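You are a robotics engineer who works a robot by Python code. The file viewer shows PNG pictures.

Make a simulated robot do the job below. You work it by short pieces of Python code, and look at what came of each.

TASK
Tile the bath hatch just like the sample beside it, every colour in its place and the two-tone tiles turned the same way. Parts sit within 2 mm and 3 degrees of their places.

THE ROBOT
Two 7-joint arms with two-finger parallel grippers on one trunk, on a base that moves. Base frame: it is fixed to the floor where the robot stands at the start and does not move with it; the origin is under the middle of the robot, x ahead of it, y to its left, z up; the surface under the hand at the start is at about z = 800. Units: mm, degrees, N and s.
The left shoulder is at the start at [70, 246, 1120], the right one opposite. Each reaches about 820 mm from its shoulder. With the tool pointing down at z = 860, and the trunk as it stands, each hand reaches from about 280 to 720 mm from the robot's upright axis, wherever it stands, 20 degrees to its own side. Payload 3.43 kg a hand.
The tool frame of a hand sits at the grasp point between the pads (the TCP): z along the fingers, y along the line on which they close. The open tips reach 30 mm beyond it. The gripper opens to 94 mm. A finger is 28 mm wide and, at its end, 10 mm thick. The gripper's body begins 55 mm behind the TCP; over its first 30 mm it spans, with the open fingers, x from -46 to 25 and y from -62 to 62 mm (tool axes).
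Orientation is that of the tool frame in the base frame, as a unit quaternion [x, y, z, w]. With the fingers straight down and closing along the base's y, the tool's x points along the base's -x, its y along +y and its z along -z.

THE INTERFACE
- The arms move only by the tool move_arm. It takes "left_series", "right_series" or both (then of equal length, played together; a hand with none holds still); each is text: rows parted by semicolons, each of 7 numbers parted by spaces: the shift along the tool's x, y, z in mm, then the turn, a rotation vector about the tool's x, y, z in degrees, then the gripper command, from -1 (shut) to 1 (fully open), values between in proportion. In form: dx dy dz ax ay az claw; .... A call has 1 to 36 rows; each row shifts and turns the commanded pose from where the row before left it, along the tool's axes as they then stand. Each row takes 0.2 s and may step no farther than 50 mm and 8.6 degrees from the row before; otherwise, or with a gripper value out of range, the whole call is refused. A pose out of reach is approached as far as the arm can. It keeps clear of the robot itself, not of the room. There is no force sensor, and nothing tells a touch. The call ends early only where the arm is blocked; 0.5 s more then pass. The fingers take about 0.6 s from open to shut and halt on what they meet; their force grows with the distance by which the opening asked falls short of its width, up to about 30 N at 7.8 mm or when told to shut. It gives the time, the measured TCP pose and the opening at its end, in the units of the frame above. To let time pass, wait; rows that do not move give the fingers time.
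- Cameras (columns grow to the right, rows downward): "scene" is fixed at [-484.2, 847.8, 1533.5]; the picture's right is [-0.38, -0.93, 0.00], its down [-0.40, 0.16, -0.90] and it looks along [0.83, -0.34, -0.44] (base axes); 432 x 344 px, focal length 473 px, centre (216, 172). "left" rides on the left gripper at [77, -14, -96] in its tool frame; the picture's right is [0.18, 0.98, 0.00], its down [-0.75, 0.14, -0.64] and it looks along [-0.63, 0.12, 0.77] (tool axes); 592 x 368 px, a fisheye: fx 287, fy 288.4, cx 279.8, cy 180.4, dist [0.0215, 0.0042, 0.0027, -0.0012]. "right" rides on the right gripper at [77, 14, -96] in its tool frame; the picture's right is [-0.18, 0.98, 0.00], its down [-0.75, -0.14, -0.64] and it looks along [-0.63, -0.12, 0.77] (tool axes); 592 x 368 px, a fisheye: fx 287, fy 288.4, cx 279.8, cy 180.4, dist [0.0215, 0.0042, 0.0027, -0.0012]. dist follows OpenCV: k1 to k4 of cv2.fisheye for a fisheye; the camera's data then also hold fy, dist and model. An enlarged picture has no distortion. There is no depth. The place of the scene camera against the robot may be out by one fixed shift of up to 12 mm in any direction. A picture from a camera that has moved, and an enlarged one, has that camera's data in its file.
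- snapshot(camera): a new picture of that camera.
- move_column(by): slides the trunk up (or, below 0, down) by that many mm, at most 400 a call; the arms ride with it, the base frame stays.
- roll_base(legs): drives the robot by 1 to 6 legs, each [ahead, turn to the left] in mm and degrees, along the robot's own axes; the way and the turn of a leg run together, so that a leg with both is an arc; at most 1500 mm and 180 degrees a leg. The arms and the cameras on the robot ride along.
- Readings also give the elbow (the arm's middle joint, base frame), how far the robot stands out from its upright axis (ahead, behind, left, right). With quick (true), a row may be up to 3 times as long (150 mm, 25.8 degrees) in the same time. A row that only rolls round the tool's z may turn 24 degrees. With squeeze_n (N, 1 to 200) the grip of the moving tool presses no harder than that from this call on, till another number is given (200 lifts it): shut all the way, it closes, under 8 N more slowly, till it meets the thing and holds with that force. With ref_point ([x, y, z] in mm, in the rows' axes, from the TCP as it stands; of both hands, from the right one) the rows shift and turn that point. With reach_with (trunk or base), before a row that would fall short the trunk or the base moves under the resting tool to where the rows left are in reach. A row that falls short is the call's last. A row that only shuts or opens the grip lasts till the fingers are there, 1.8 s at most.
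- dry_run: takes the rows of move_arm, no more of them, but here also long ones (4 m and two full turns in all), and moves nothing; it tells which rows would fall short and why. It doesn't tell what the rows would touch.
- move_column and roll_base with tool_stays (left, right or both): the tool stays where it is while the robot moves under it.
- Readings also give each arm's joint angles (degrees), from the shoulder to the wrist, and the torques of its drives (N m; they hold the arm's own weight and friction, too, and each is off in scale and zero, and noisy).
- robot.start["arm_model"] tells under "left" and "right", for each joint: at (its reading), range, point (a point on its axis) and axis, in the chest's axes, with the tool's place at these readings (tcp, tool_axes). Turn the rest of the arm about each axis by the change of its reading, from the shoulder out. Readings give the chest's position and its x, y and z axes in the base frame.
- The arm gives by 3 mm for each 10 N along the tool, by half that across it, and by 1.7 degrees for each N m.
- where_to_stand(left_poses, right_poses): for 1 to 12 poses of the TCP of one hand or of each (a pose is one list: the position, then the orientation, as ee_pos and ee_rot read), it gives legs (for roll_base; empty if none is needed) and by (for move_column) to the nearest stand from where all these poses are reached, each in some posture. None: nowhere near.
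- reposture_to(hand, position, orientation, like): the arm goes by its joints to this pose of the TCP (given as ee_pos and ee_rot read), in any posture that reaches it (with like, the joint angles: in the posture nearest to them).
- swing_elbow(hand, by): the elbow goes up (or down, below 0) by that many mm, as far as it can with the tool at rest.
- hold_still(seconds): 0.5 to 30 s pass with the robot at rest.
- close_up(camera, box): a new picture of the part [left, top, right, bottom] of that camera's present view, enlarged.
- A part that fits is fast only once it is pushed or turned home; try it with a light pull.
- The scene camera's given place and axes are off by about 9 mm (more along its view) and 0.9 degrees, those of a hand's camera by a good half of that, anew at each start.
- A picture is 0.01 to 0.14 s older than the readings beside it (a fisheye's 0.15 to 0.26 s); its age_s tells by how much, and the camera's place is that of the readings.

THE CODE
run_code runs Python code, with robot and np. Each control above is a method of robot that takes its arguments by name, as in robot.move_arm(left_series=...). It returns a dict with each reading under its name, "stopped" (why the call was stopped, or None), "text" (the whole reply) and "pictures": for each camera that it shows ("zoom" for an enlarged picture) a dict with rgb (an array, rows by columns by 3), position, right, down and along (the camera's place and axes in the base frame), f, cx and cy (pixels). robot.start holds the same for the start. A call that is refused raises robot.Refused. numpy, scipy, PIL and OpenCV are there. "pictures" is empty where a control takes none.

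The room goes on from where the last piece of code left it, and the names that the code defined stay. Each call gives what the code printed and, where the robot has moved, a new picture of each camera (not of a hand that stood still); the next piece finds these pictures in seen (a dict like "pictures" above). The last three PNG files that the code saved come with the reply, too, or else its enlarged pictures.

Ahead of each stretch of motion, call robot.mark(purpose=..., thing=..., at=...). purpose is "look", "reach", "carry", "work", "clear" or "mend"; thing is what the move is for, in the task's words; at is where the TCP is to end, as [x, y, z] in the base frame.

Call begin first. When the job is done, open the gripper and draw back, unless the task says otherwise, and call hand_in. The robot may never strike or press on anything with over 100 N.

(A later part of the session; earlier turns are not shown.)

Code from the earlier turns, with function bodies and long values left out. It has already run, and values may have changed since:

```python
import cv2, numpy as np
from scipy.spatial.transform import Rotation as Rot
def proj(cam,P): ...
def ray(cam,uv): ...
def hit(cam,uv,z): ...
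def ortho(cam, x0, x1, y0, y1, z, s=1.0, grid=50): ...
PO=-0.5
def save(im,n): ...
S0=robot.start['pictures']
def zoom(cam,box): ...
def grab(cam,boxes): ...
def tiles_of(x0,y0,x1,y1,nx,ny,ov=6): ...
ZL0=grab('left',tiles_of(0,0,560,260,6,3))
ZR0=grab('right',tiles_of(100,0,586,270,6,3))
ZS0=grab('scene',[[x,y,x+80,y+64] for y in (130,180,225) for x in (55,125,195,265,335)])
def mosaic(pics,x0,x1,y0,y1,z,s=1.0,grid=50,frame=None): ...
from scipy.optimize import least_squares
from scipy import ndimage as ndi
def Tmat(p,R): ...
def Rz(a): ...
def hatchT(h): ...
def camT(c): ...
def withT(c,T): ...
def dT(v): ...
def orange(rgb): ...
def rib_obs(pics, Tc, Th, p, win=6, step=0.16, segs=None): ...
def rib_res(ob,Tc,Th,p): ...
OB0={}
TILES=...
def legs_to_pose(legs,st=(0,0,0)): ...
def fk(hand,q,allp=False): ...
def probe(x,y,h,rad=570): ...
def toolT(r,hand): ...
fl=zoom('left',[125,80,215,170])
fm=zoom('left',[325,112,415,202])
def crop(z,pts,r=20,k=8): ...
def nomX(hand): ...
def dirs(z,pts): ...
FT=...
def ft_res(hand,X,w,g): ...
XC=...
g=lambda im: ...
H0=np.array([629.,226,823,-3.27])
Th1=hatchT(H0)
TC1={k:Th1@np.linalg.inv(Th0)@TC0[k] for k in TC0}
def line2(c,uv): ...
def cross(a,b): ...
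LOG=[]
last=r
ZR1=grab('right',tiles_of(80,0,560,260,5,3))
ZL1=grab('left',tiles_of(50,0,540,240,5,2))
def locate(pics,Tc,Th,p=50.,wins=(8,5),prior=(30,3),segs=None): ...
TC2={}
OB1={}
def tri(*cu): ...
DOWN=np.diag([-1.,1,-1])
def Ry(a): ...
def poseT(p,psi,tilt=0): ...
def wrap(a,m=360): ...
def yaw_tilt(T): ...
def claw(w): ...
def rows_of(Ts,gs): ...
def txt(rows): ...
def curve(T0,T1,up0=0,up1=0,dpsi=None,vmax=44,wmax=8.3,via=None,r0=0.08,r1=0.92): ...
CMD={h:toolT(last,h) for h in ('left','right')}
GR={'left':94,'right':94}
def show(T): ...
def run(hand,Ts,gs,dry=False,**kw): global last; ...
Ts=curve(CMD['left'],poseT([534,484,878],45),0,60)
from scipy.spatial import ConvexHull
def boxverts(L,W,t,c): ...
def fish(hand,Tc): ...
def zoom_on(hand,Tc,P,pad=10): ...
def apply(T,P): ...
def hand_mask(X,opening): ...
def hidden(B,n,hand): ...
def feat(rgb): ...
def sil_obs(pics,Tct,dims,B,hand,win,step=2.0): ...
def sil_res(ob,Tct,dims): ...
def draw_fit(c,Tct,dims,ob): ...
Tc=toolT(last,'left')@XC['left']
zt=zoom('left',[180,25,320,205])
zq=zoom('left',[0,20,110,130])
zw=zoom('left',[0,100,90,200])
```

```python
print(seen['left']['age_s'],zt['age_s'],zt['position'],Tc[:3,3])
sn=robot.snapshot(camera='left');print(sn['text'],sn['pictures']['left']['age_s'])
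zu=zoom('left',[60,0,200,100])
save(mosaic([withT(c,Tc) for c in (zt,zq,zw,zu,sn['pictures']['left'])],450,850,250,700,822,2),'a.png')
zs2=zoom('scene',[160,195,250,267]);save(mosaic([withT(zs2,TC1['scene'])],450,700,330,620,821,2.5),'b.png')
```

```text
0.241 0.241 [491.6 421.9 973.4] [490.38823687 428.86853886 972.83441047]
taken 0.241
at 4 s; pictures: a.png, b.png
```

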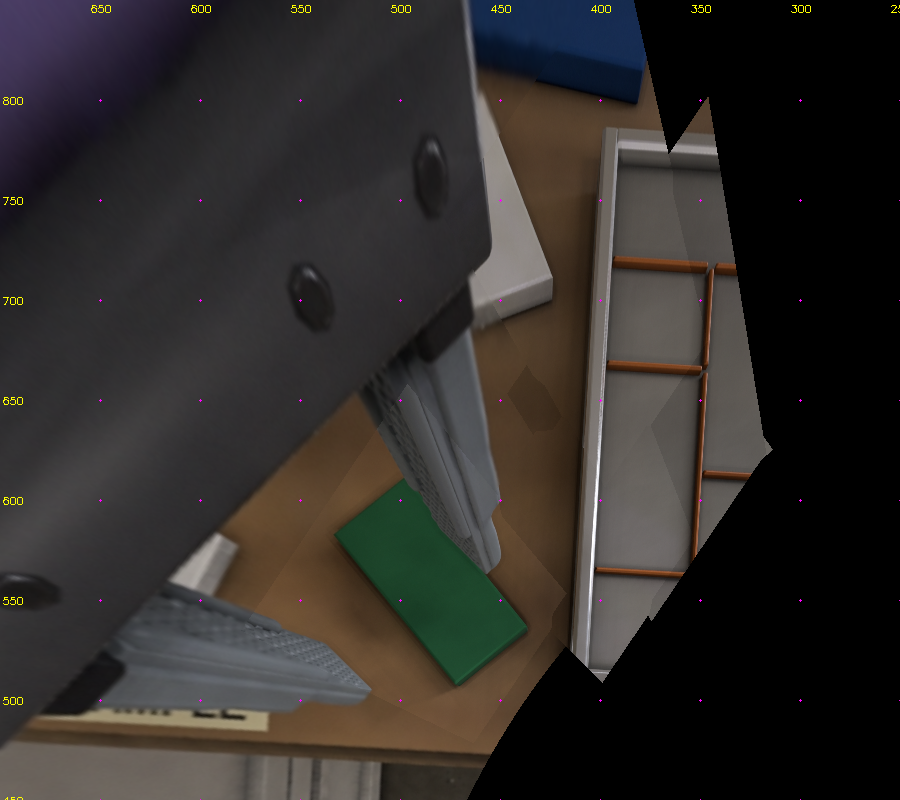

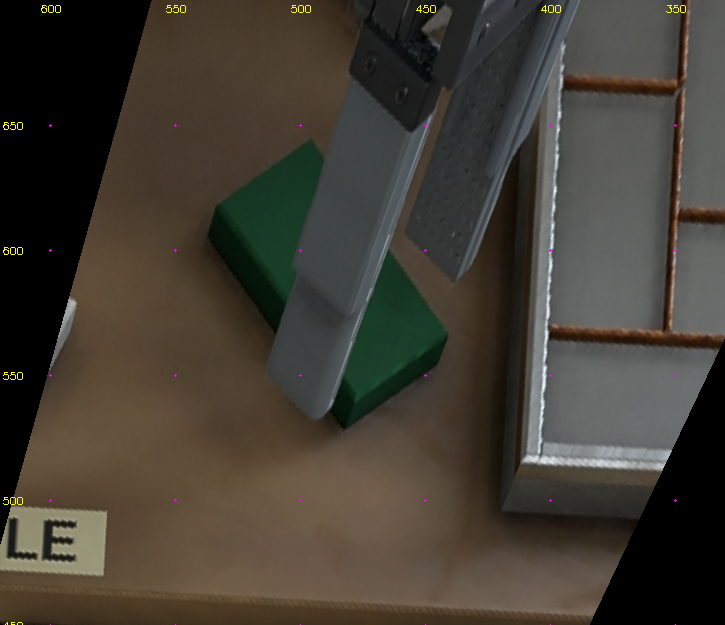

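```python
r=robot.hold_still(seconds=0.6);last=r;print(r['text'])
Tc=toolT(last,'left')@XC['left']
sn=robot.snapshot(camera='left')['pictures']['left']
zs2=zoom('scene',[160,195,250,267])
save(np.hstack([mosaic([withT(sn,Tc)],450,750,330,620,821,2.3),mosaic([withT(zs2,TC1['scene'])],450,750,330,620,821,2.3)]),'b.png')
```

```text
clock: 4.5
left_ee_pos: [536.1, 485.4, 877.7]
left_ee_rot: [-0.384, 0.923, -0.001, -0.002]
left_opening: 66.2
left_joint angles: [145.9, 17.5, -31.5, 109.4, 18.5, -38.8, 12.6]
left_joint torques: [7.11, -5.1, 0.34, -3.65, -0.04, -0.18, 0.07]
left_elbow: [380.0, 348.8, 1328.9]
right_ee_pos: [662.5, -55.1, 1144.3]
right_ee_rot: [0.0, 1.0, 0.0, 0.0]
right_opening: 94.1
right_joint angles: [138.1, 11.8, 55.3, 73.1, 106.5, 106.9, -168.6]
right_joint torques: [14.56, 2.46, 6.64, -4.9, -0.34, 0.05, 0.01]
right_elbow: [413.4, -282.1, 1322.7]
trunk travel left (down, up): [-700.0, 140.0]
robot x, y, heading: [136.6, -4.0, 0.2]
stands out: [577.0, 272.0, 545.0, 360.0]
chest position: [137.7, 0.0, 1119.9]
chest axes: [[1.0, 0.002, -0.0001], [-0.002, 1.0, -0.0001], [0.0001, 0.0001, 1.0]]
at 5 s; pictures: scene, b.png
```

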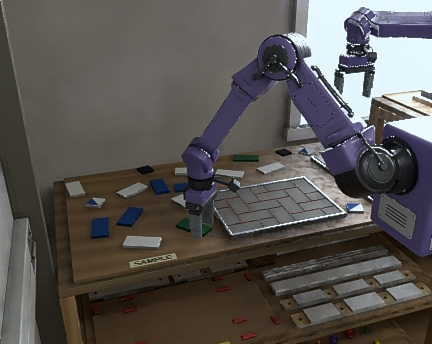

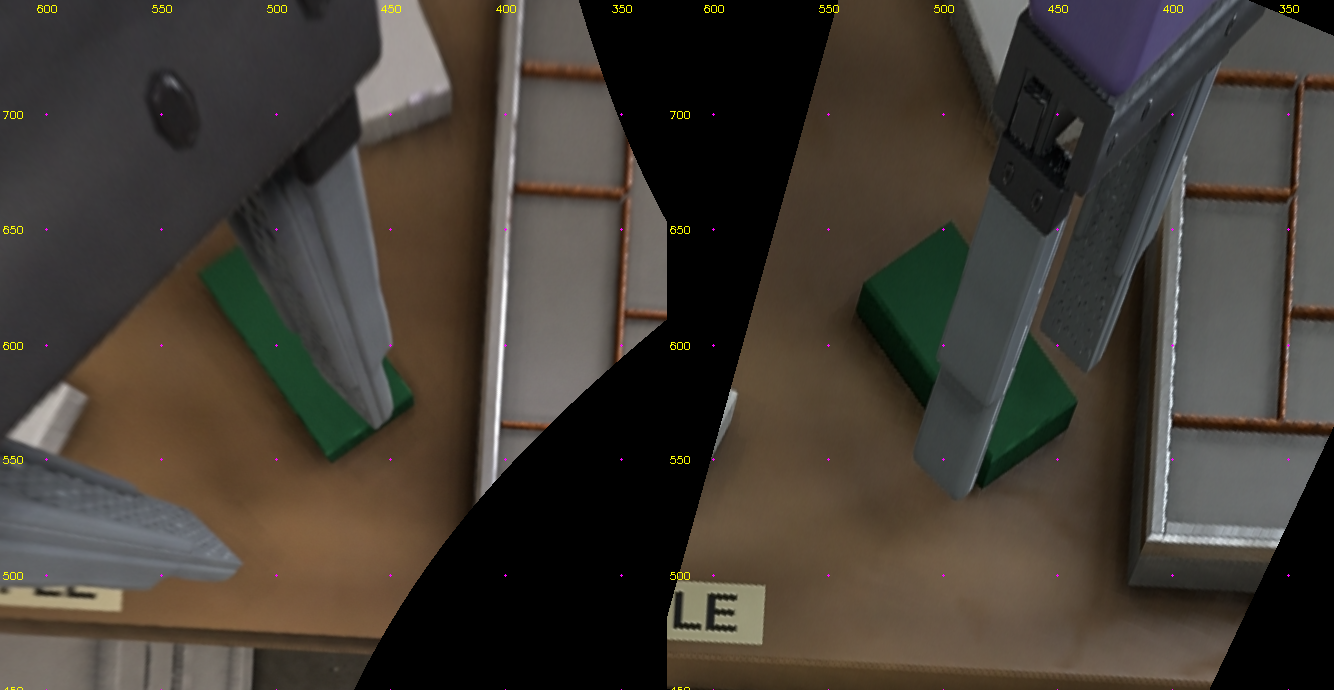

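```python
def fit_tile(pics,Tc,Tt,dims,B,hand,wins=(5,2,1),free='xyzr',fitdims=False,zprior=None):
    Ci=np.linalg.inv(Tc);T=Tt.copy();dims=list(dims)
    for win in wins:
        ob=sil_obs(pics,Ci@T,dims,B,hand,win);T0=T.copy()
        def mk(v):
            w=np.zeros(6);w[:3]=v[:3];w[5]=v[3]
            if 't' in free: w[3:5]=v[4:6]
            d=[dims[0]+v[6],dims[1]+v[6],dims[2]+v[7],dims[3]] if fitdims else dims
            return T0@dT(w),d
        def f(v):
            Tn,d=mk(v);zp=(Tn[2,3]-Tt[2,3])*(zprior or 0.01)
            return np.r_[sil_res(ob,Ci@Tn,d),v*0.003,zp]
        r=least_squares(f,np.zeros(8),loss='cauchy',f_scale=0.12*max(1,win))
        T,dims=mk(r.x)
    res=sil_res(ob,Ci@T,dims)
    return T,dims,ob,res
def tshow(T): return '%s yaw %.2f tilt %s'%(T[:3,3].round(2),np.degrees(np.arctan2(T[1,0],T[0,0])),np.degrees(T[2,:2]).round(2))
B=hand_mask(XC['left'],66.2)
T,d,ob,res=fit_tile([zt],Tc,Tmat([559.5,485,821],Rz(39.6)),(96,46,9,0.8),B,'left',fitdims=True)
print(tshow(T),np.round(d,2),len(ob),res.std().round(3))
im1=draw_fit(zt,np.linalg.inv(Tc)@T,d,ob)
# same fit in the start pictures (left camera, different distance)
for nm,dm in (('G1',(96,46,9,0.8)),('W1',(96,46,9,0.8)),('W2',(96,46,9,0.8)),('TT1',(46,46,9,0.8))):
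  for k,Z in (('left',ZL0),('right',ZR0),('scene',ZS0)):
    x,y,a=TILES[nm];a=a+45 if nm=='TT1' else a
    if k=='right' and nm=='W1': continue
    T_,d_,ob_,res_=fit_tile(sorted(Z,key=lambda c:-c['f']),TC1[k],Tmat([x,y,821],Rz(a)),dm,None,k,fitdims=True,zprior=3)
    print(nm,k,tshow(T_),np.round(d_,2),len(ob_),np.median(abs(res_)).round(3))
z2=zoom('left',[150,110,300,240])
T2,d,ob,res=fit_tile([z2],Tc,Tmat([602,489,T[2,3]],Rz(35.5)),d,B,'left',zprior=1)
print(tshow(T2),len(ob),res.std().round(3))
save(np.hstack([im1,draw_fit(z2,np.linalg.inv(Tc)@T2,d,ob)]),'a.png')
```

```text
[560.61 485.33 821.02] yaw 39.09 tilt [0. 0.] [97.1  47.1  11.54  0.8 ] 95 0.043
G1 left [533.14 481.88 821.  ] yaw 42.78 tilt [0. 0.] [96.43 46.43  7.78  0.8 ] 126 0.027
G1 right [532.81 476.37 821.  ] yaw 42.66 tilt [0. 0.] [102.53  52.53   0.25   0.8 ] 136 0.041
G1 scene [531.73 483.65 821.  ] yaw 42.87 tilt [0. 0.] [95.39 45.39  9.66  0.8 ] 122 0.04
W1 left [583.44 640.24 821.  ] yaw 62.25 tilt [0. 0.] [96.83 46.83  9.45  0.8 ] 126 0.025
W1 scene [582.37 642.21 821.  ] yaw 62.29 tilt [0. 0.] [96.67 46.67  9.9   0.8 ] 126 0.037
W2 left [747.41 461.79 821.  ] yaw 21.18 tilt [0. 0.] [96.84 46.84  9.46  0.8 ] 126 0.013
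W2 right [748.73 462.37 821.  ] yaw 21.18 tilt [0. 0.] [95.47 45.47 12.15  0.8 ] 122 0.037
W2 scene [745.88 463.25 821.  ] yaw 21.27 tilt [0. 0.] [98.02 48.02  8.81  0.8 ] 130 0.042
TT1 left [519.14  -3.58 821.  ] yaw 65.16 tilt [0. 0.] [40.05 40.05 20.13  0.8 ] 64 0.018
TT1 right [517.66  -1.01 821.  ] yaw 65.23 tilt [0. 0.] [45.19 45.19 13.66  0.8 ] 72 0.014
TT1 scene [518.11  -3.76 821.  ] yaw 65.19 tilt [0. 0.] [39.48 39.48 13.27  0.8 ] 53 0.04
[605.96 488.19 820.5 ] yaw 35.23 tilt [0. 0.] 57 0.025
at 5 s; pictures: a.png
```

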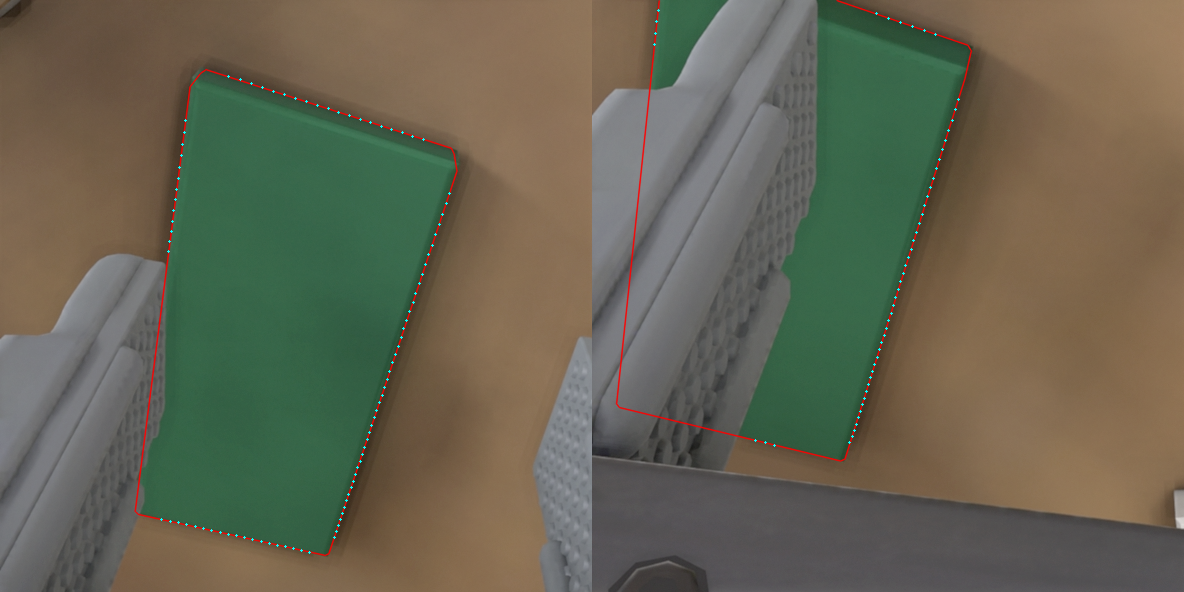

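```python
RECT=(97.,47.,10.,1.0);SQ=(47.,47.,10.,1.0)
TILES['G1']=(605.5,488.2,35.2)
CMD['left']=poseT([536.0,485.4,877.7],45.1)
robot.mark(purpose='reach',thing='green tile',at=[605,488,847])
Ts=curve(CMD['left'],poseT([605.5,488.2,872],35.2),0,8);Ts+=[Ts[-1]]*2
r=run('left',Ts,66)
Tc=toolT(last,'left')@XC['left']
Tt=Tmat([605.5,488.2,821],Rz(35.2))
z3=zoom_on('left',Tc,apply(Tt,boxverts(*RECT)))
T3,d,ob,res=fit_tile([z3],Tc,Tt,RECT,B,'left')
print(tshow(T3),len(ob),res.std().round(3))
T4,d,ob,res=fit_tile([z3],Tc,T3,RECT,B,'left',free='xyzrt',wins=(1,))
print(tshow(T4),len(ob),res.std().round(3))
save(draw_fit(z3,np.linalg.inv(Tc)@T3,d,ob),'a.png')
ZH=grab('left',[[0,0,110,110],[0,90,100,200],[90,0,200,90]])
Tcv,ob,res=locate(ZH,Tc,Th1,wins=(7,5));print(len(ob),res.std());T=Tc@np.linalg.inv(Tcv)@Th1;print('hatch',tshow(T))
```

```text
t 6.0 rows 6 stopped None | cmd [605.5 488.2 872. ] yaw 35.20 tilt 0.00 side 0.00 | read [604.8 487.1 871.1] yaw 35.17 tilt 0.00 side 0.00 open 66.2
   q [137.1, 19.2, -24.5, 94.3, 17.9, -46.2, 12.1] chest [137.4, 0.0, 1119.9] elbow [411.6, 357.3, 1300.1]
[603.39 487.1  821.18] yaw 35.26 tilt [0. 0.] 126 0.133
[603.38 487.09 820.83] yaw 35.20 tilt [0.92 0.31] 126 0.032
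36 0.03159370777541081
hatch [625.89 226.65 824.85] yaw -3.41 tilt [0.09 0.39]
at 6 s; pictures: scene, left, a.png
```

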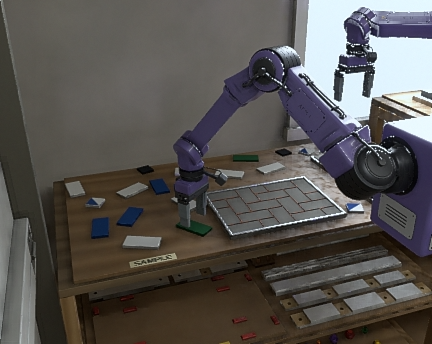

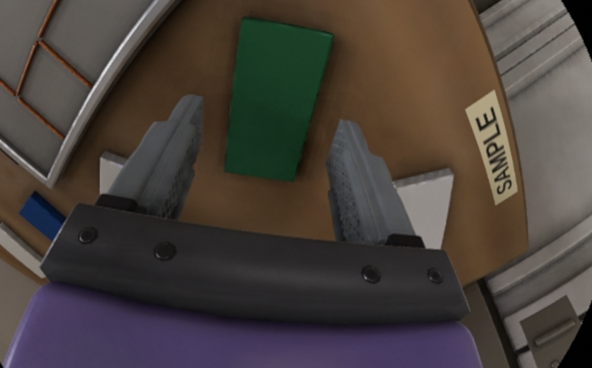

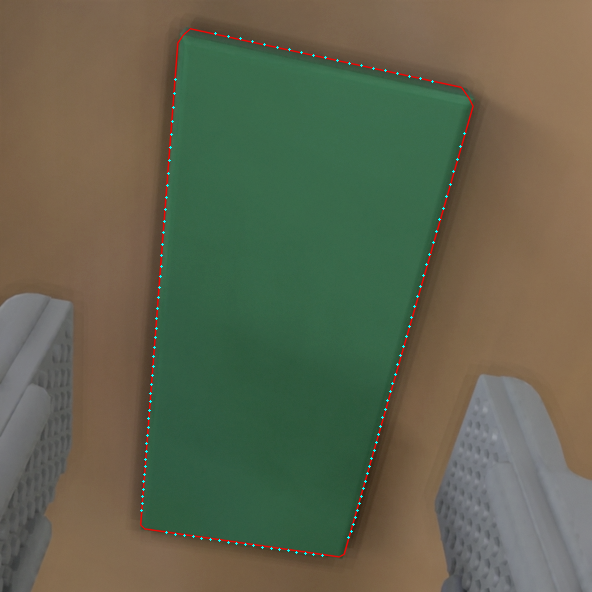

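```python
def tip_zooms(hand,opening,X=None):
    X=XC[hand] if X is None else X;out=[]
    for s in (-1,1):
        P=np.array([[13.8,s*(opening/2+0.5),30],[-13.8,s*(opening/2+0.5),30]]);uv=proj(fish(hand,X),P);m=uv.mean(0)
        z=zoom(hand,[m[0]-45,m[1]-45,m[0]+45,m[1]+45]);out.append((z,proj(withT(z,X),P)))
    return out
tz=tip_zooms('left',66.2)
print([t[1].round(1) for t in tz])
save(np.hstack([crop(z,np.round(p).astype(int)) for z,p in tz]),'a.png')
save(np.hstack([crop(fl,[(351,136),(369,410)]),crop(fm,[(255,112),(145,368)])]),'b.png')
```

```text
[array([[318.8, 166.2],
       [315.7, 457.2]]), array([[330.8, 170.3],
       [230.4, 447.7]])]
at 6 s; pictures: a.png, b.png
```

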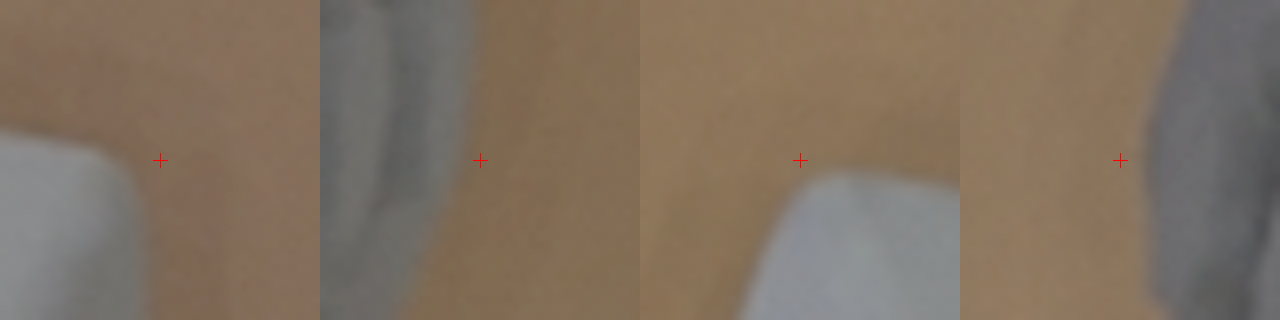

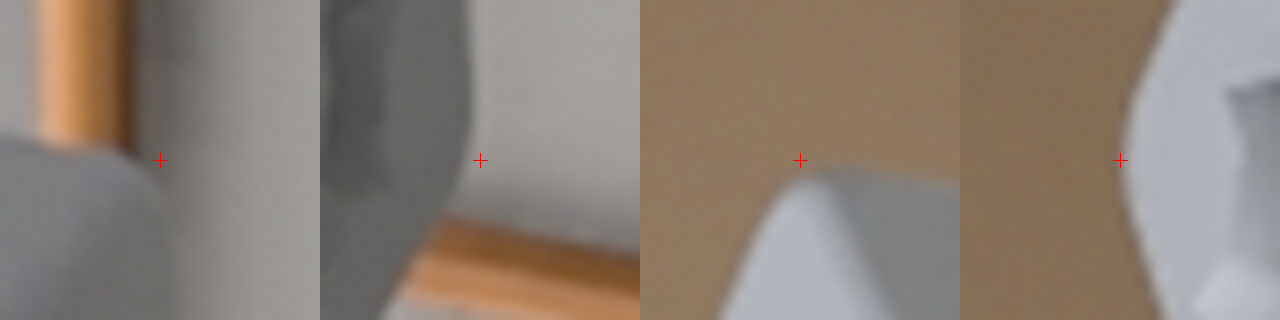

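```python
FTS=[('left',93.8,FT['left']),('right',94.1,FT['right']),
     ('left',66.2,np.vstack([dirs(tz[0][0],[(316.5,165.5),(314.5,457)]),dirs(tz[1][0],[(332,170.5),(231.5,448)])]))]
VIEWS=[];INST={}
def add_view(hand,Ttool,Tc,rib=None,tiles=(),sp=0.8,sr=0.08):
    VIEWS.append(dict(hand=hand,T=Ttool,Tc=Tc,rib=rib,tiles=list(tiles),sp=sp,sr=sr))
def tile_obs_in(pics,Tc,nm,Tt,hand,B=None):
    dm=SQ if nm[0] in 'TK' else RECT
    T,_,ob,res=fit_tile(sorted(pics,key=lambda c:-c['f']),Tc,Tt,dm,B,hand,zprior=0.2)
    ob=ob[abs(res)<0.4]
    if nm not in INST: INST[nm]=np.array([T[0,3],T[1,3],np.degrees(np.arctan2(T[1,0],T[0,0]))])
    return (nm,ob)
def TT(nm,z=821):
    x,y,a=TILES[nm];return Tmat([x,y,z],Rz(a+45 if nm[0]=='T' else a))
add_view('left',toolT(robot.start,'left'),TC1['left'],OB0['left'],[tile_obs_in(ZL0,TC1['left'],n,TT(n),'left') for n in ('W1','W2','TT1')])
add_view('right',toolT(robot.start,'right'),TC1['right'],OB0['right'],[tile_obs_in(ZR0,TC1['right'],n,TT(n),'right') for n in ('W2','TT1','TT2','W8','B4','W5','B2')])
add_view('scene',None,TC1['scene'],OB0['scene'],[tile_obs_in(ZS0,TC1['scene'],n,TT(n),'scene') for n in ('W1','W2','B1','B2','B4','W5','W6')])
add_view('left',toolT(LOG[0],'left'),TC2['left'],OB1['left'],[tile_obs_in(ZL1,TC2['left'],n,TT(n),'left') for n in ('W1','B1','B2','W6')],sp=1.5,sr=0.15)
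add_view('right',toolT(LOG[0],'right'),TC2['right'],OB1['right'],[tile_obs_in(ZR1,TC2['right'],n,TT(n),'right') for n in ('TT2','W8','W6','W5','B4')],sp=1.5,sr=0.15)
ob=rib_obs(ZH,Tcv,Th1,50.,5)
add_view('left',toolT(last,'left'),Tcv,ob,[tile_obs_in([z3],Tc,'G1',T3,'left',B)])
GL=dict(H=H0.copy(),ztop=821.,gap=3.,t=10.,c=1.,dl=0.6,w=13.8,p=50.)
def dims_of(nm,g): return (2*g['p']-g['gap'] if nm[0] not in 'TK' else g['p']-g['gap'],g['p']-g['gap'],g['t'],g['c'])
def BA(verbose=True):
    global GL,Th1,RECT,SQ
    names=[n for n in INST if any(n==t[0] for v in VIEWS for t in v['tiles'])];keys=['ztop','gap','t','c','dl','w','p']
    x0=[]
    for h in ('left','right'):
        D=np.linalg.inv(nomX(h))@XC[h];x0+=[*D[:3,3],*Rot.from_matrix(D[:3,:3]).as_rotvec(degrees=True)]
    x0+=list(GL['H'])+[GL[k] for k in keys];ng=len(x0)
    for n in names: x0+=list(INST[n])
    nv=len(x0);x0=np.r_[x0,np.zeros(6*len(VIEWS))]
    def un(x):
        X={'left':nomX('left')@dT(x[:6]),'right':nomX('right')@dT(x[6:12])};g=dict(zip(keys,x[16:ng]));g['H']=x[12:16]
        return X,g,{n:x[ng+3*i:ng+3*i+3] for i,n in enumerate(names)}
    def blocks(x):
        X,g,I=un(x);Th=hatchT(g['H']);out=[];G=list(range(ng))
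        R=[x[:3]/6,x[3:6]/0.45,x[6:9]/6,x[9:12]/0.45,[(g['p']-50)/0.05,(g['dl']-0.6)/0.5,(g['c']-1)/0.3]]
        for h,o,d in FTS:
            a=o/2+g['dl'];w=g['w'];Q=(np.array([[w,-a,30],[-w,-a,30],[w,a,30],[-w,a,30.]])-X[h][:3,3])@X[h][:3,:3]
            R.append(((Q[:,:2]/Q[:,2:]-d[:,:2]/d[:,2:])*140).ravel()/0.13)
        out.append((np.concatenate(R),G))
        for k,v in enumerate(VIEWS):
            Tc=v['Tc']@dT(x[nv+6*k:nv+6*k+6]);Ci=np.linalg.inv(Tc);c=list(range(nv+6*k,nv+6*k+6))
            if v['T'] is not None:
                D=np.linalg.inv(v['T'])@Tc@np.linalg.inv(X[v['hand']]);v['dev']=np.r_[D[:3,3],Rot.from_matrix(D[:3,:3]).as_rotvec(degrees=True)]
                out.append((np.r_[v['dev'][:3]/v['sp'],v['dev'][3:]/v['sr']],G+c))
            dist=np.linalg.norm(Tc[:3,3]-Th[:3,3])
            if v['rib'] is not None and len(v['rib']):
                s=(0.12+0.0002*dist)*np.sqrt(max(1,len(v['rib'])/30));out.append((np.tanh(rib_res(v['rib'],Tc,Th,g['p'])/0.6)*0.6/s,G+c))
            for n,ob in v['tiles']:
                if len(ob)<5: continue
                Tt=Tmat([I[n][0],I[n][1],g['ztop']],Rz(I[n][2]));s=(0.03+0.0002*ob[:,4].mean())*np.sqrt(max(1,len(ob)/8));i=ng+3*names.index(n)
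                out.append((sil_res(ob,Ci@Tt,dims_of(n,g))/s,G+c+[i,i+1,i+2]))
        return out
    from scipy.sparse import lil_matrix
    bl=blocks(x0);S=lil_matrix((sum(len(b[0]) for b in bl),len(x0)),dtype=int);r0=0
    for b,c in bl: S[r0:r0+len(b),c]=1;r0+=len(b)
    from scipy.optimize._numdiff import approx_derivative,group_columns
    f=lambda x:np.concatenate([b[0] for b in blocks(x)]);gr=group_columns(S);x=x0.copy()
    for it in range(7):
        J=approx_derivative(f,x,method='2-point',abs_step=1e-4,sparsity=(S,gr)).toarray();r=f(x);N=J.T@J
        dx=-np.linalg.solve(N+1e-6*np.eye(len(x)),J.T@r);x=x+dx
        if abs(dx).max()<2e-3: break
    r=f(x);sd=np.sqrt(np.diag(np.linalg.inv(N+1e-9*np.eye(len(x)))))
    X,g,I=un(x);XC.update(X);GL=g;INST.update(I);Th1=hatchT(g['H']);RECT=dims_of('W',g);SQ=dims_of('K',g)
    for k,v in enumerate(VIEWS): v['Tc']=v['Tc']@dT(x[nv+6*k:nv+6*k+6])
    if verbose:
        print('chi2',(r**2).sum().round(1),'n',len(r),'it',it)
        print('XL',x[:6].round(2),sd[:6].round(2));print('XR',x[6:12].round(2),sd[6:12].round(2))
        print('H',x[12:16].round(2),sd[12:16].round(2),{k:(round(g[k],2),round(s,2)) for k,s in zip(keys,sd[16:ng])})
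        for v in VIEWS[-10:]:
            if v['T'] is not None: print('  ',v['hand'],v['dev'].round(2))
BA()
```

```text
chi2 985.9 n 4579 it 6
XL [ 6.2   3.86  6.22  0.39 -0.24 -0.09] [0.18 0.22 0.77 0.07 0.07 0.05]
XR [ 0.66 -3.8  -9.81  0.35  0.08 -0.38] [0.25 0.23 0.78 0.07 0.08 0.06]
H [626.88 226.46 822.92  -3.3 ] [0.6  0.44 0.87 0.06] {'ztop': (np.float64(818.32), np.float64(0.88)), 'gap': (np.float64(3.49), np.float64(0.04)), 't': (np.float64(8.23), np.float64(0.2)), 'c': (np.float64(-0.28), np.float64(0.12)), 'dl': (np.float64(0.26), np.float64(0.22)), 'w': (np.float64(13.63), np.float64(0.08)), 'p': (np.float64(49.96), np.float64(0.04))}
   left [ 0.41 -0.03  0.84  0.13 -0.08  0.06]
   right [ 0.85  0.22 -2.8  -0.03 -0.   -0.04]
   left [-4.31 -1.28  3.78 -0.01  0.17 -0.06]
   right [-1.69  1.31 -0.88  0.06  0.03  0.18]
   left [ 0.46  0.1   1.13 -0.1   0.06 -0.06]
at 6 s; pictures: none, as the robot has not moved
```

```python
def report():
  for v in VIEWS:
    Ci=np.linalg.inv(v['Tc'])
    if v['rib'] is not None and len(v['rib']):
        rr=rib_res(v['rib'],v['Tc'],Th1,GL['p']);print(v['hand'],'rib',len(rr),rr.std().round(3),[rr[v['rib'][:,3]==a].mean().round(2) for a in (0,1)])
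    for n,ob in v['tiles']:
        Tt=Tmat([INST[n][0],INST[n][1],GL['ztop']],Rz(INST[n][2]));res=sil_res(ob,Ci@Tt,dims_of(n,GL));V=boxverts(*RECT)
        print('    ',n,[('bot' if V[int(i),2]<-4 else 'top',round(float(res[ob[:,2]==i].mean()),2),round(float(res[ob[:,2]==i].std()),2)) for i in np.unique(ob[:,2])])
report()
zc=zoom('left',[228,5,280,57]);zd=zoom('left',[255,140,307,192])
g=lambda im:np.clip((im/255.)**0.6*255,0,255).astype(np.uint8)
save(np.hstack([g(zc['rgb']),g(zd['rgb'])]),'a.png');print(zc['f'],zd['f'])
```

```text
left rib 264 0.14 [np.float64(-0.07), np.float64(-0.03)]
     W1 [('top', -0.04, 0.13), ('top', 0.29, 0.06), ('top', 0.24, 0.06), ('bot', -0.09, 0.02)]
     W2 [('top', -0.07, 0.04), ('top', 0.29, 0.04), ('top', 0.23, 0.05), ('bot', 0.11, 0.05)]
     TT1 [('bot', 0.14, 0.05), ('top', -0.18, 0.0), ('bot', -0.05, 0.03), ('top', 0.08, 0.05)]
right rib 426 0.355 [np.float64(0.51), np.float64(-0.02)]
     W2 [('top', 0.42, 0.04), ('bot', 0.25, 0.11), ('top', 0.32, 0.04), ('bot', 0.19, 0.08)]
     TT1 [('top', -0.32, 0.01), ('top', -0.4, 0.03), ('bot', -0.31, 0.04), ('bot', -0.18, 0.03)]
     TT2 [('bot', 0.23, 0.05), ('top', 0.01, 0.05), ('bot', -0.49, 0.12), ('top', -0.05, 0.08)]
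     W8 [('top', 0.29, 0.08), ('bot', 0.28, 0.09), ('top', -0.15, 0.08), ('bot', 0.14, 0.04)]
     B4 [('top', -0.39, 0.05), ('bot', -0.41, 0.1), ('bot', -0.16, 0.1)]
     W5 [('top', 0.24, 0.09), ('top', 0.11, 0.03), ('bot', 0.23, 0.04), ('bot', 0.24, 0.06)]
     B2 [('bot', -0.52, 0.06), ('bot', -0.05, 0.08), ('top', -0.3, 0.06), ('top', -0.37, 0.07)]
scene rib 272 0.218 [np.float64(-0.1), np.float64(0.04)]
     W1 [('top', 0.19, 0.07), ('top', 0.22, 0.05), ('bot', 0.06, 0.09), ('bot', -0.03, 0.03)]
     W2 [('top', 0.04, 0.04), ('top', 0.21, 0.12), ('bot', -0.12, 0.13), ('bot', 0.19, 0.09)]
     B1 [('top', -0.33, 0.03), ('bot', -0.1, 0.23), ('top', -0.11, 0.22), ('bot', -0.02, 0.04)]
     B2 [('top', -0.38, 0.03), ('bot', -0.42, 0.04), ('top', -0.34, 0.07), ('bot', -0.19, 0.03)]
     B4 [('bot', -0.31, 0.05), ('bot', -0.0, 0.05), ('top', -0.15, 0.06)]
     W5 [('top', 0.47, 0.09), ('top', 0.32, 0.04), ('bot', 0.35, 0.13), ('bot', -0.02, 0.14)]
     W6 [('top', -0.08, 0.06), ('top', 0.38, 0.05), ('bot', 0.06, 0.13), ('bot', 0.13, 0.08)]
left rib 204 0.098 [np.float64(-0.04), np.float64(-0.01)]
     W1 [('top', 0.04, 0.05), ('bot', 0.11, 0.04), ('top', 0.13, 0.05), ('bot', 0.09, 0.02)]
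     B1 [('top', -0.06, 0.09), ('bot', -0.08, 0.05), ('top', -0.38, 0.04), ('bot', -0.06, 0.09)]
     B2 [('top', -0.0, 0.08), ('bot', -0.35, 0.07), ('top', -0.29, 0.07), ('top', -0.11, 0.03)]
     W6 [('top', 0.12, 0.08), ('top', 0.07, 0.03), ('bot', 0.03, 0.04), ('bot', 0.08, 0.02)]
right rib 331 0.209 [np.float64(-0.05), np.float64(0.03)]
     TT2 [('bot', 0.15, 0.06), ('top', -0.19, 0.05), ('bot', -0.02, 0.02), ('top', 0.37, 0.07)]
     W8 [('bot', -0.79, 0.05), ('top', -0.58, 0.07), ('bot', 0.09, 0.03)]
     W6 [('top', 0.08, 0.08), ('top', 0.36, 0.03), ('bot', 0.38, 0.05), ('bot', 0.08, 0.02)]
     W5 [('top', 0.24, 0.03), ('top', 0.48, 0.05), ('bot', 0.36, 0.09), ('bot', 0.3, 0.06)]
     B4 [('top', -1.12, 0.0), ('top', -0.26, 0.05), ('bot', -0.21, 0.06), ('bot', 0.03, 0.05)]
left rib 36 0.071 [np.float64(0.0), np.float64(0.0)]
     G1 [('top', -0.08, 0.03), ('top', 0.04, 0.02), ('top', 0.04, 0.05), ('bot', -0.05, 0.03)]
2208.4 2208.4
at 6 s; pictures: a.png
```

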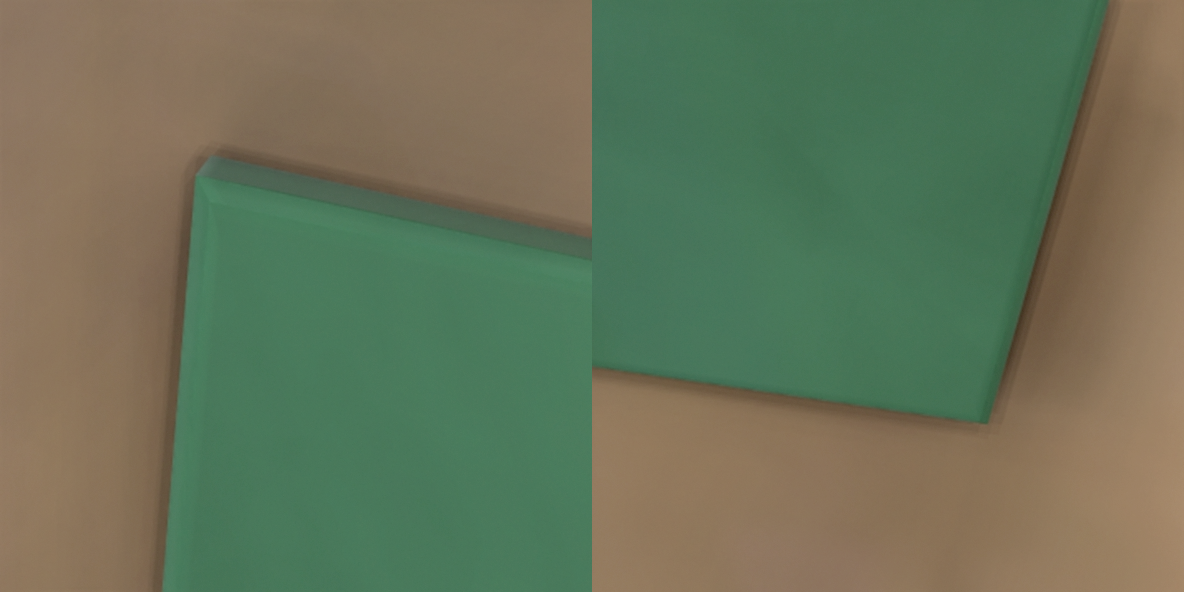

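```python
def boxverts(L,W,t,c):
    V=[]
    for sx in (1,-1):
        for sy in (1,-1):
            for (i,z) in ((c,0),(0.3*c,-0.3*c),(0,-c),(0,-t)):
                V.append([sx*(L/2-i),sy*(W/2-i),z])
    return np.array(V)
def sil_obs(pics,Tct,dims,B,hand,win,step=2.0,B2=None):
    V=boxverts(*dims);Q=apply(Tct,V)
    if Q[:,2].min()<5:
        # big outline partly behind the camera: find silhouette edges by faces
        pass
    out=[];o=np.linalg.inv(Tct)[:3,3];cen=Tct[:3,3]
    for (ca,cb) in ((0,1),(1,3),(3,2),(2,0)):
        A=V[4*ca:4*ca+4];Bv=V[4*cb:4*cb+4];mid=(A+Bv)/2;outw=np.r_[mid[3,:2],0];outw/=np.linalg.norm(outw)
        k=int(np.argmax(np.arctan2((mid-o)@outw,o[2]-mid[:,2])));i,j=4*ca+k,4*cb+k
        ln=np.linalg.norm(V[i]-V[j]);S=np.arange(4,ln-3.9,step)/ln;Pq=Q[i]+(Q[j]-Q[i])*S[:,None]
        N=np.cross(Q[i],Q[j]);N/=np.linalg.norm(N)
        if N@(Tct[:3,:3]@outw)<0: N=-N;i,j=j,i
        nr=N[:2]/np.linalg.norm(N[:2]);Pq=Pq[Pq[:,2]>0.3*np.linalg.norm(Pq,axis=1)]
        if not len(Pq): continue
        pn=Pq[:,:2]/Pq[:,2:];ok=np.ones(len(pn),bool)
        if B is not None: ok=~hidden(B,pn,hand)&~hidden(B,pn+nr*0.008,hand)&~hidden(B,pn-nr*0.008,hand)
        for p,Pc in zip(pn[ok],Pq[ok]):
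            zz=Pc[2]
            for c in pics:
                w=win/zz*c['f']/np.linalg.norm(N[:2]);ts=np.arange(-w-6,w+6.01,0.25);uv=p*c['f']+[c['cx'],c['cy']]+ts[:,None]*nr+PO
                h_,w_=c['rgb'].shape[:2]
                if uv.min()<2 or uv[:,0].max()>w_-3 or uv[:,1].max()>h_-3: continue
                if '_L' not in c: c['_F']=feat(c['rgb']);c['_L']=((c['rgb']/255.)**2.2).astype(np.float32)
                F=np.stack([ndi.map_coordinates(c['_F'][...,k],[uv[:,1],uv[:,0]],order=1) for k in range(3)],1)
                G=np.zeros(len(ts));G[4:-4]=np.linalg.norm(F[8:]-F[:-8],axis=1);G[:20]=0;G[-20:]=0;k=np.argmax(G)
                if G[k]<0.05 or k==20 or k==len(G)-21: break
                Lr=np.stack([ndi.map_coordinates(c['_L'][...,q],[uv[k-16:k+17,1],uv[k-16:k+17,0]],order=1) for q in range(3)],1)
                a=Lr[:6].mean(0);b=Lr[-6:].mean(0);d=b-a
                if np.linalg.norm(d)<1e-3: break
                al=np.clip((Lr-a)@d/(d@d),-0.1,1.1);t0=ts[k]+(0.5-al.mean())*33*0.25
                if abs(t0-ts[k])>2: break
                ray_=np.r_[p+nr*t0/c['f'],1];out.append([*ray_[:2],i,j,zz]);break
    return np.array(out).reshape(-1,5)
def sil_res(ob,Tct,dims):
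    Q=apply(Tct,boxverts(*dims));N=np.cross(Q[ob[:,2].astype(int)],Q[ob[:,3].astype(int)]);N/=np.linalg.norm(N,axis=1,keepdims=True)
    return (np.c_[ob[:,:2],np.ones(len(ob))]*N).sum(1)*ob[:,4]
RECT=(96.6,46.6,9.,1.2);SQ=(46.6,46.6,9.,1.2);GL.update(gap=3.4,t=9.,c=1.2)
PICS=[ZL0,ZR0,ZS0,ZL1,ZR1,[z3]+ZH]
OPEN=[93.8,94.1,0,93.8,94.1,66.2]
for v,Z,o in zip(VIEWS,PICS,OPEN):
    Bm=None if v['hand']=='scene' else hand_mask(XC[v['hand']],o)
    v['tiles']=[tile_obs_in(Z,v['Tc'],n,Tmat([INST[n][0],INST[n][1],GL['ztop']],Rz(INST[n][2])),v['hand'],Bm) for n,_ in v['tiles']]
BA();report()
```

```text
chi2 965.3 n 4518 it 6
XL [ 6.36  3.61  5.85  0.27 -0.28 -0.16] [0.18 0.23 0.77 0.07 0.07 0.05]
XR [  0.35  -4.3  -10.18   0.15   0.18  -0.34] [0.25 0.23 0.78 0.07 0.08 0.06]
H [627.12 226.58 824.12  -3.23] [0.6  0.44 0.87 0.06] {'ztop': (np.float64(821.73), np.float64(0.88)), 'gap': (np.float64(4.13), np.float64(0.06)), 't': (np.float64(9.57), np.float64(0.12)), 'c': (np.float64(2.11), np.float64(0.24)), 'dl': (np.float64(0.34), np.float64(0.22)), 'w': (np.float64(13.68), np.float64(0.08)), 'p': (np.float64(49.97), np.float64(0.04))}
   left [ 0.22 -0.05  0.23  0.08 -0.01  0.07]
   right [ 1.84  0.62 -2.35 -0.01 -0.03  0.  ]
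   left [-4.21 -0.78  2.9   0.    0.19 -0.09]
   right [-2.37  0.94 -0.55 -0.02  0.09  0.04]
   left [ 0.19 -0.61  1.46 -0.   -0.02 -0.14]
left rib 264 0.143 [np.float64(-0.12), np.float64(-0.08)]
     W1 [('top', 0.15, 0.06), ('top', -0.23, 0.05), ('bot', -0.31, 0.02), ('top', 0.18, 0.04)]
     W2 [('top', 0.2, 0.04), ('top', -0.32, 0.0), ('bot', 0.09, 0.04), ('top', 0.19, 0.03)]
     TT1 [('bot', -0.06, 0.04), ('bot', 0.2, 0.07), ('top', 0.09, 0.04), ('top', 0.07, 0.07)]
right rib 426 0.151 [np.float64(0.08), np.float64(0.03)]
     W2 [('top', -0.05, 0.03), ('top', -0.09, 0.04), ('bot', -0.19, 0.08), ('bot', -0.11, 0.07)]
     TT1 [('bot', 0.01, 0.05), ('top', -0.01, 0.06), ('bot', 0.13, 0.06), ('top', -0.15, 0.03)]
     TT2 [('bot', 0.23, 0.13), ('bot', -0.03, 0.09), ('top', 0.14, 0.1), ('top', -0.31, 0.03)]
     W8 [('top', -1.35, 0.13), ('bot', 0.09, 0.08), ('bot', -1.22, 0.24)]
     B4 [('bot', 0.15, 0.13), ('top', 0.07, 0.04), ('bot', -0.07, 0.1), ('top', 0.13, 0.05)]
     W5 [('bot', -0.16, 0.05), ('top', -0.21, 0.03), ('bot', 0.02, 0.02), ('top', 0.02, 0.04)]
     B2 [('top', 0.15, 0.03), ('bot', 0.21, 0.0), ('top', 0.02, 0.06), ('bot', 0.26, 0.1)]
scene rib 272 0.474 [np.float64(0.05), np.float64(0.57)]
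     W1 [('bot', -0.21, 0.07), ('top', -0.33, 0.1), ('bot', 0.34, 0.07), ('top', 0.02, 0.06)]
     W2 [('bot', -0.66, 0.16), ('top', -0.08, 0.06), ('bot', -0.08, 0.13), ('top', 0.22, 0.06)]
     B1 [('top', -0.05, 0.06), ('bot', 0.4, 0.11), ('bot', -0.43, 0.13)]
     B2 [('top', 0.2, 0.06), ('bot', 0.23, 0.08), ('bot', 0.05, 0.06)]
     B4 [('bot', 0.87, 0.15), ('top', -0.09, 0.08), ('top', 0.02, 0.06)]
     W5 [('bot', -0.33, 0.06), ('top', -0.35, 0.05), ('top', 0.4, 0.05), ('top', 0.11, 0.11)]
     W6 [('bot', -0.31, 0.1), ('top', 0.12, 0.08), ('top', -0.23, 0.09)]
left rib 204 0.1 [np.float64(-0.0), np.float64(0.02)]
     W1 [('top', 0.17, 0.06), ('top', -0.27, 0.04), ('bot', -0.22, 0.05), ('bot', 0.13, 0.05)]
     B1 [('top', 0.13, 0.06), ('top', -0.08, 0.12), ('bot', -0.11, 0.12), ('bot', 0.21, 0.05)]
     B2 [('top', 0.18, 0.04), ('top', 0.05, 0.05), ('top', 0.03, 0.06), ('bot', 0.09, 0.07)]
     W6 [('bot', 0.02, 0.04), ('bot', 0.09, 0.03), ('top', 0.04, 0.03)]
right rib 331 0.18 [np.float64(0.08), np.float64(-0.0)]
     TT2 [('bot', -0.09, 0.08), ('bot', 0.3, 0.08), ('top', 0.2, 0.1), ('top', 0.27, 0.03)]
     W8 [('top', -0.73, 0.15), ('bot', -0.06, 0.06), ('bot', -0.38, 0.15)]
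     W6 [('bot', 0.19, 0.08), ('top', 0.0, 0.03), ('bot', -0.09, 0.02), ('top', -0.0, 0.05)]
     W5 [('bot', 0.09, 0.11), ('top', 0.01, 0.02), ('bot', -0.33, 0.04), ('top', -0.11, 0.06)]
     B4 [('bot', -0.13, 0.2), ('bot', 0.1, 0.06), ('top', -0.07, 0.07)]
left rib 36 0.072 [np.float64(-0.0), np.float64(0.0)]
     G1 [('top', 0.11, 0.04), ('top', -0.15, 0.07), ('bot', -0.11, 0.03), ('top', 0.11, 0.04)]
at 6 s; pictures: none, as the robot has not moved
```

```python
Tc=toolT(last,'left')@XC['left']
ZG=grab('left',[[225,5,290,70],[275,15,340,80],[215,65,280,130],[270,75,335,140],[215,120,280,185],[255,125,320,190]])
sets=[]
T_a=Tmat([536.2,485.8,877.4],Rot.from_quat([-0.384,0.923,-0.001,-0.002]).as_matrix())@XC['left']
for pics,C,Tt in ((ZG,Tc,Tmat([603.4,487,821],Rz(35.2))),([zt],T_a,Tmat([560.6,485.3,821],Rz(39.1))),([z2],T_a,Tmat([605.9,488.2,821],Rz(35.2)))):
    T,d,ob,res=fit_tile(pics,C,Tt,(96.6,46.6,9.3,1.4),B,'left',free='xyzrt',wins=(4,1.5,0.6))
    print(tshow(T),len(ob),res.std().round(3));sets.append((ob,C,T))
for cfix in (1.0,1.5,2.0):
    def f(x):
        R=[];d=(100-x[0],50-x[0],x[1],cfix)
        for k,(ob,C,T) in enumerate(sets):
            v=x[2+6*k:8+6*k];Tn=T@dT(v);R+= [sil_res(ob,np.linalg.inv(C)@Tn,d)/0.1,np.degrees(Tn[2,:2])/0.25]
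        return np.concatenate(R+[[(x[1]-9.3)/1]])
    r=least_squares(f,np.r_[3.4,9.3,np.zeros(18)])
    print(cfix,r.x[:2].round(2),(r.fun**2).sum().round(1),[tshow(T@dT(r.x[2+6*k:8+6*k])) for k,(ob,C,T) in enumerate(sets)])
# side face height from the earlier oblique view
im=g(z2['rgb']);save(cv2.resize(im[0:148,240:388],None,fx=6,fy=6,interpolation=cv2.INTER_CUBIC),'a.png')
```

```text
[603.53 487.2  820.98] yaw 35.11 tilt [-0.03 -0.25] 129 0.03
[560.25 485.35 821.23] yaw 38.95 tilt [ 0.02 -0.01] 98 0.027
[604.55 487.71 821.23] yaw 35.18 tilt [-0.08  0.11] 59 0.031
1.0 [3.18 9.64] 18.9 ['[603.77 487.4  819.95] yaw 35.10 tilt [ 0.23 -0.22]', '[560.62 485.63 820.2 ] yaw 38.92 tilt [ 0.18 -0.03]', '[605.3  488.13 820.11] yaw 35.18 tilt [-0.01  0.  ]']
1.5 [3.11 9.72] 19.1 ['[603.76 487.41 820.25] yaw 35.10 tilt [ 0.23 -0.22]', '[560.6  485.61 820.5 ] yaw 38.92 tilt [ 0.19 -0.03]', '[605.25 488.06 820.42] yaw 35.18 tilt [0.01 0.01]']
2.0 [3.05 9.79] 19.3 ['[603.75 487.42 820.55] yaw 35.10 tilt [ 0.23 -0.22]', '[560.58 485.59 820.8 ] yaw 38.92 tilt [ 0.2  -0.03]', '[605.2  488.   820.72] yaw 35.18 tilt [0.03 0.01]']
at 6 s; pictures: a.png
```

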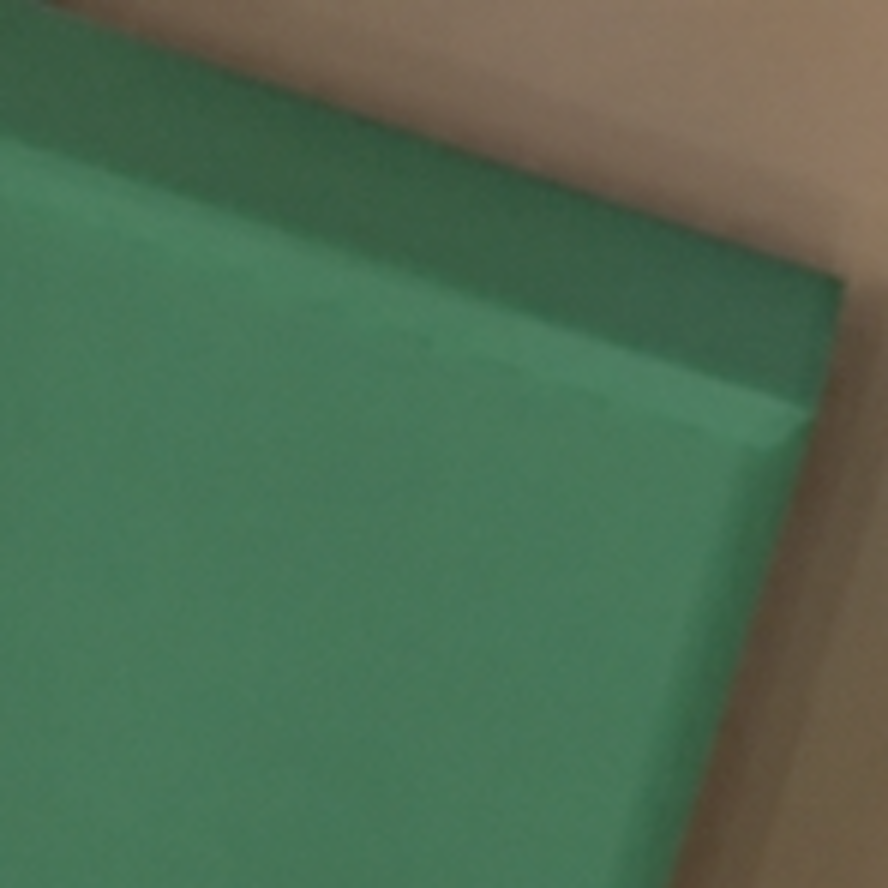

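```python
ob,C,T=sets[2];c=withT(z2,C)
for d in ((96.9,46.9,9.7,1.2),):
    V=boxverts(*d);Tn=Tmat([605.27,488.1,820.25],Rz(35.18))
    print(proj(c,apply(Tn,V[8:12])).round(1),'seen: top (367.5,75) mid (375.5,68.7) bottom (381,47)')
def boxverts(L,W,t,c):
    return np.array([[sx*(L/2-i),sy*(W/2-i),z] for sx in (1,-1) for sy in (1,-1) for (i,z) in ((c,0),(0.5*c,-0.5*c),(0,-c),(0,-t))])
# rim: far-left corner seen close (zw) and from the start
Tzw,obw,resw=locate([zq,zw,zu],T_a,Th1,wins=(6,4),prior=(10,0.3));print(len(obw),resw.std())
TL0,_,_=locate(ZL0,VIEWS[0]['Tc'],Th1,wins=(5,));TL1,_,_=locate(ZL1,VIEWS[3]['Tc'],Th1,wins=(5,));TR0,_,_=locate(ZR0,VIEWS[1]['Tc'],Th1,wins=(5,))
ims=[]
for Z,Tq in ((ZL0,TL0),(ZL1,TL1),(ZR0,TR0),([zq,zw,zu],Tzw)):
    ims.append(mosaic([withT(c,Tq) for c in Z],105,150,155,200,0,7,grid=5,frame=Th1))
save(g(np.hstack(ims)),'a.png')
for Tq in (TL0,TL1,TR0,Tzw): print(apply(np.linalg.inv(Th1),Tq[:3,3]).round(1))
```

```text
[[365.5  76.7]
 [372.3  72.8]
 [375.7  69.2]
 [381.3  45.8]] seen: top (367.5,75) mid (375.5,68.7) bottom (381,47)
44 0.056472608285797754
[-213.2   75.4  333.1]
[-72.4  84.  332.3]
[-175.1 -276.8  423.3]
[-148.6  195.4  147.3]
at 6 s; pictures: a.png
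```

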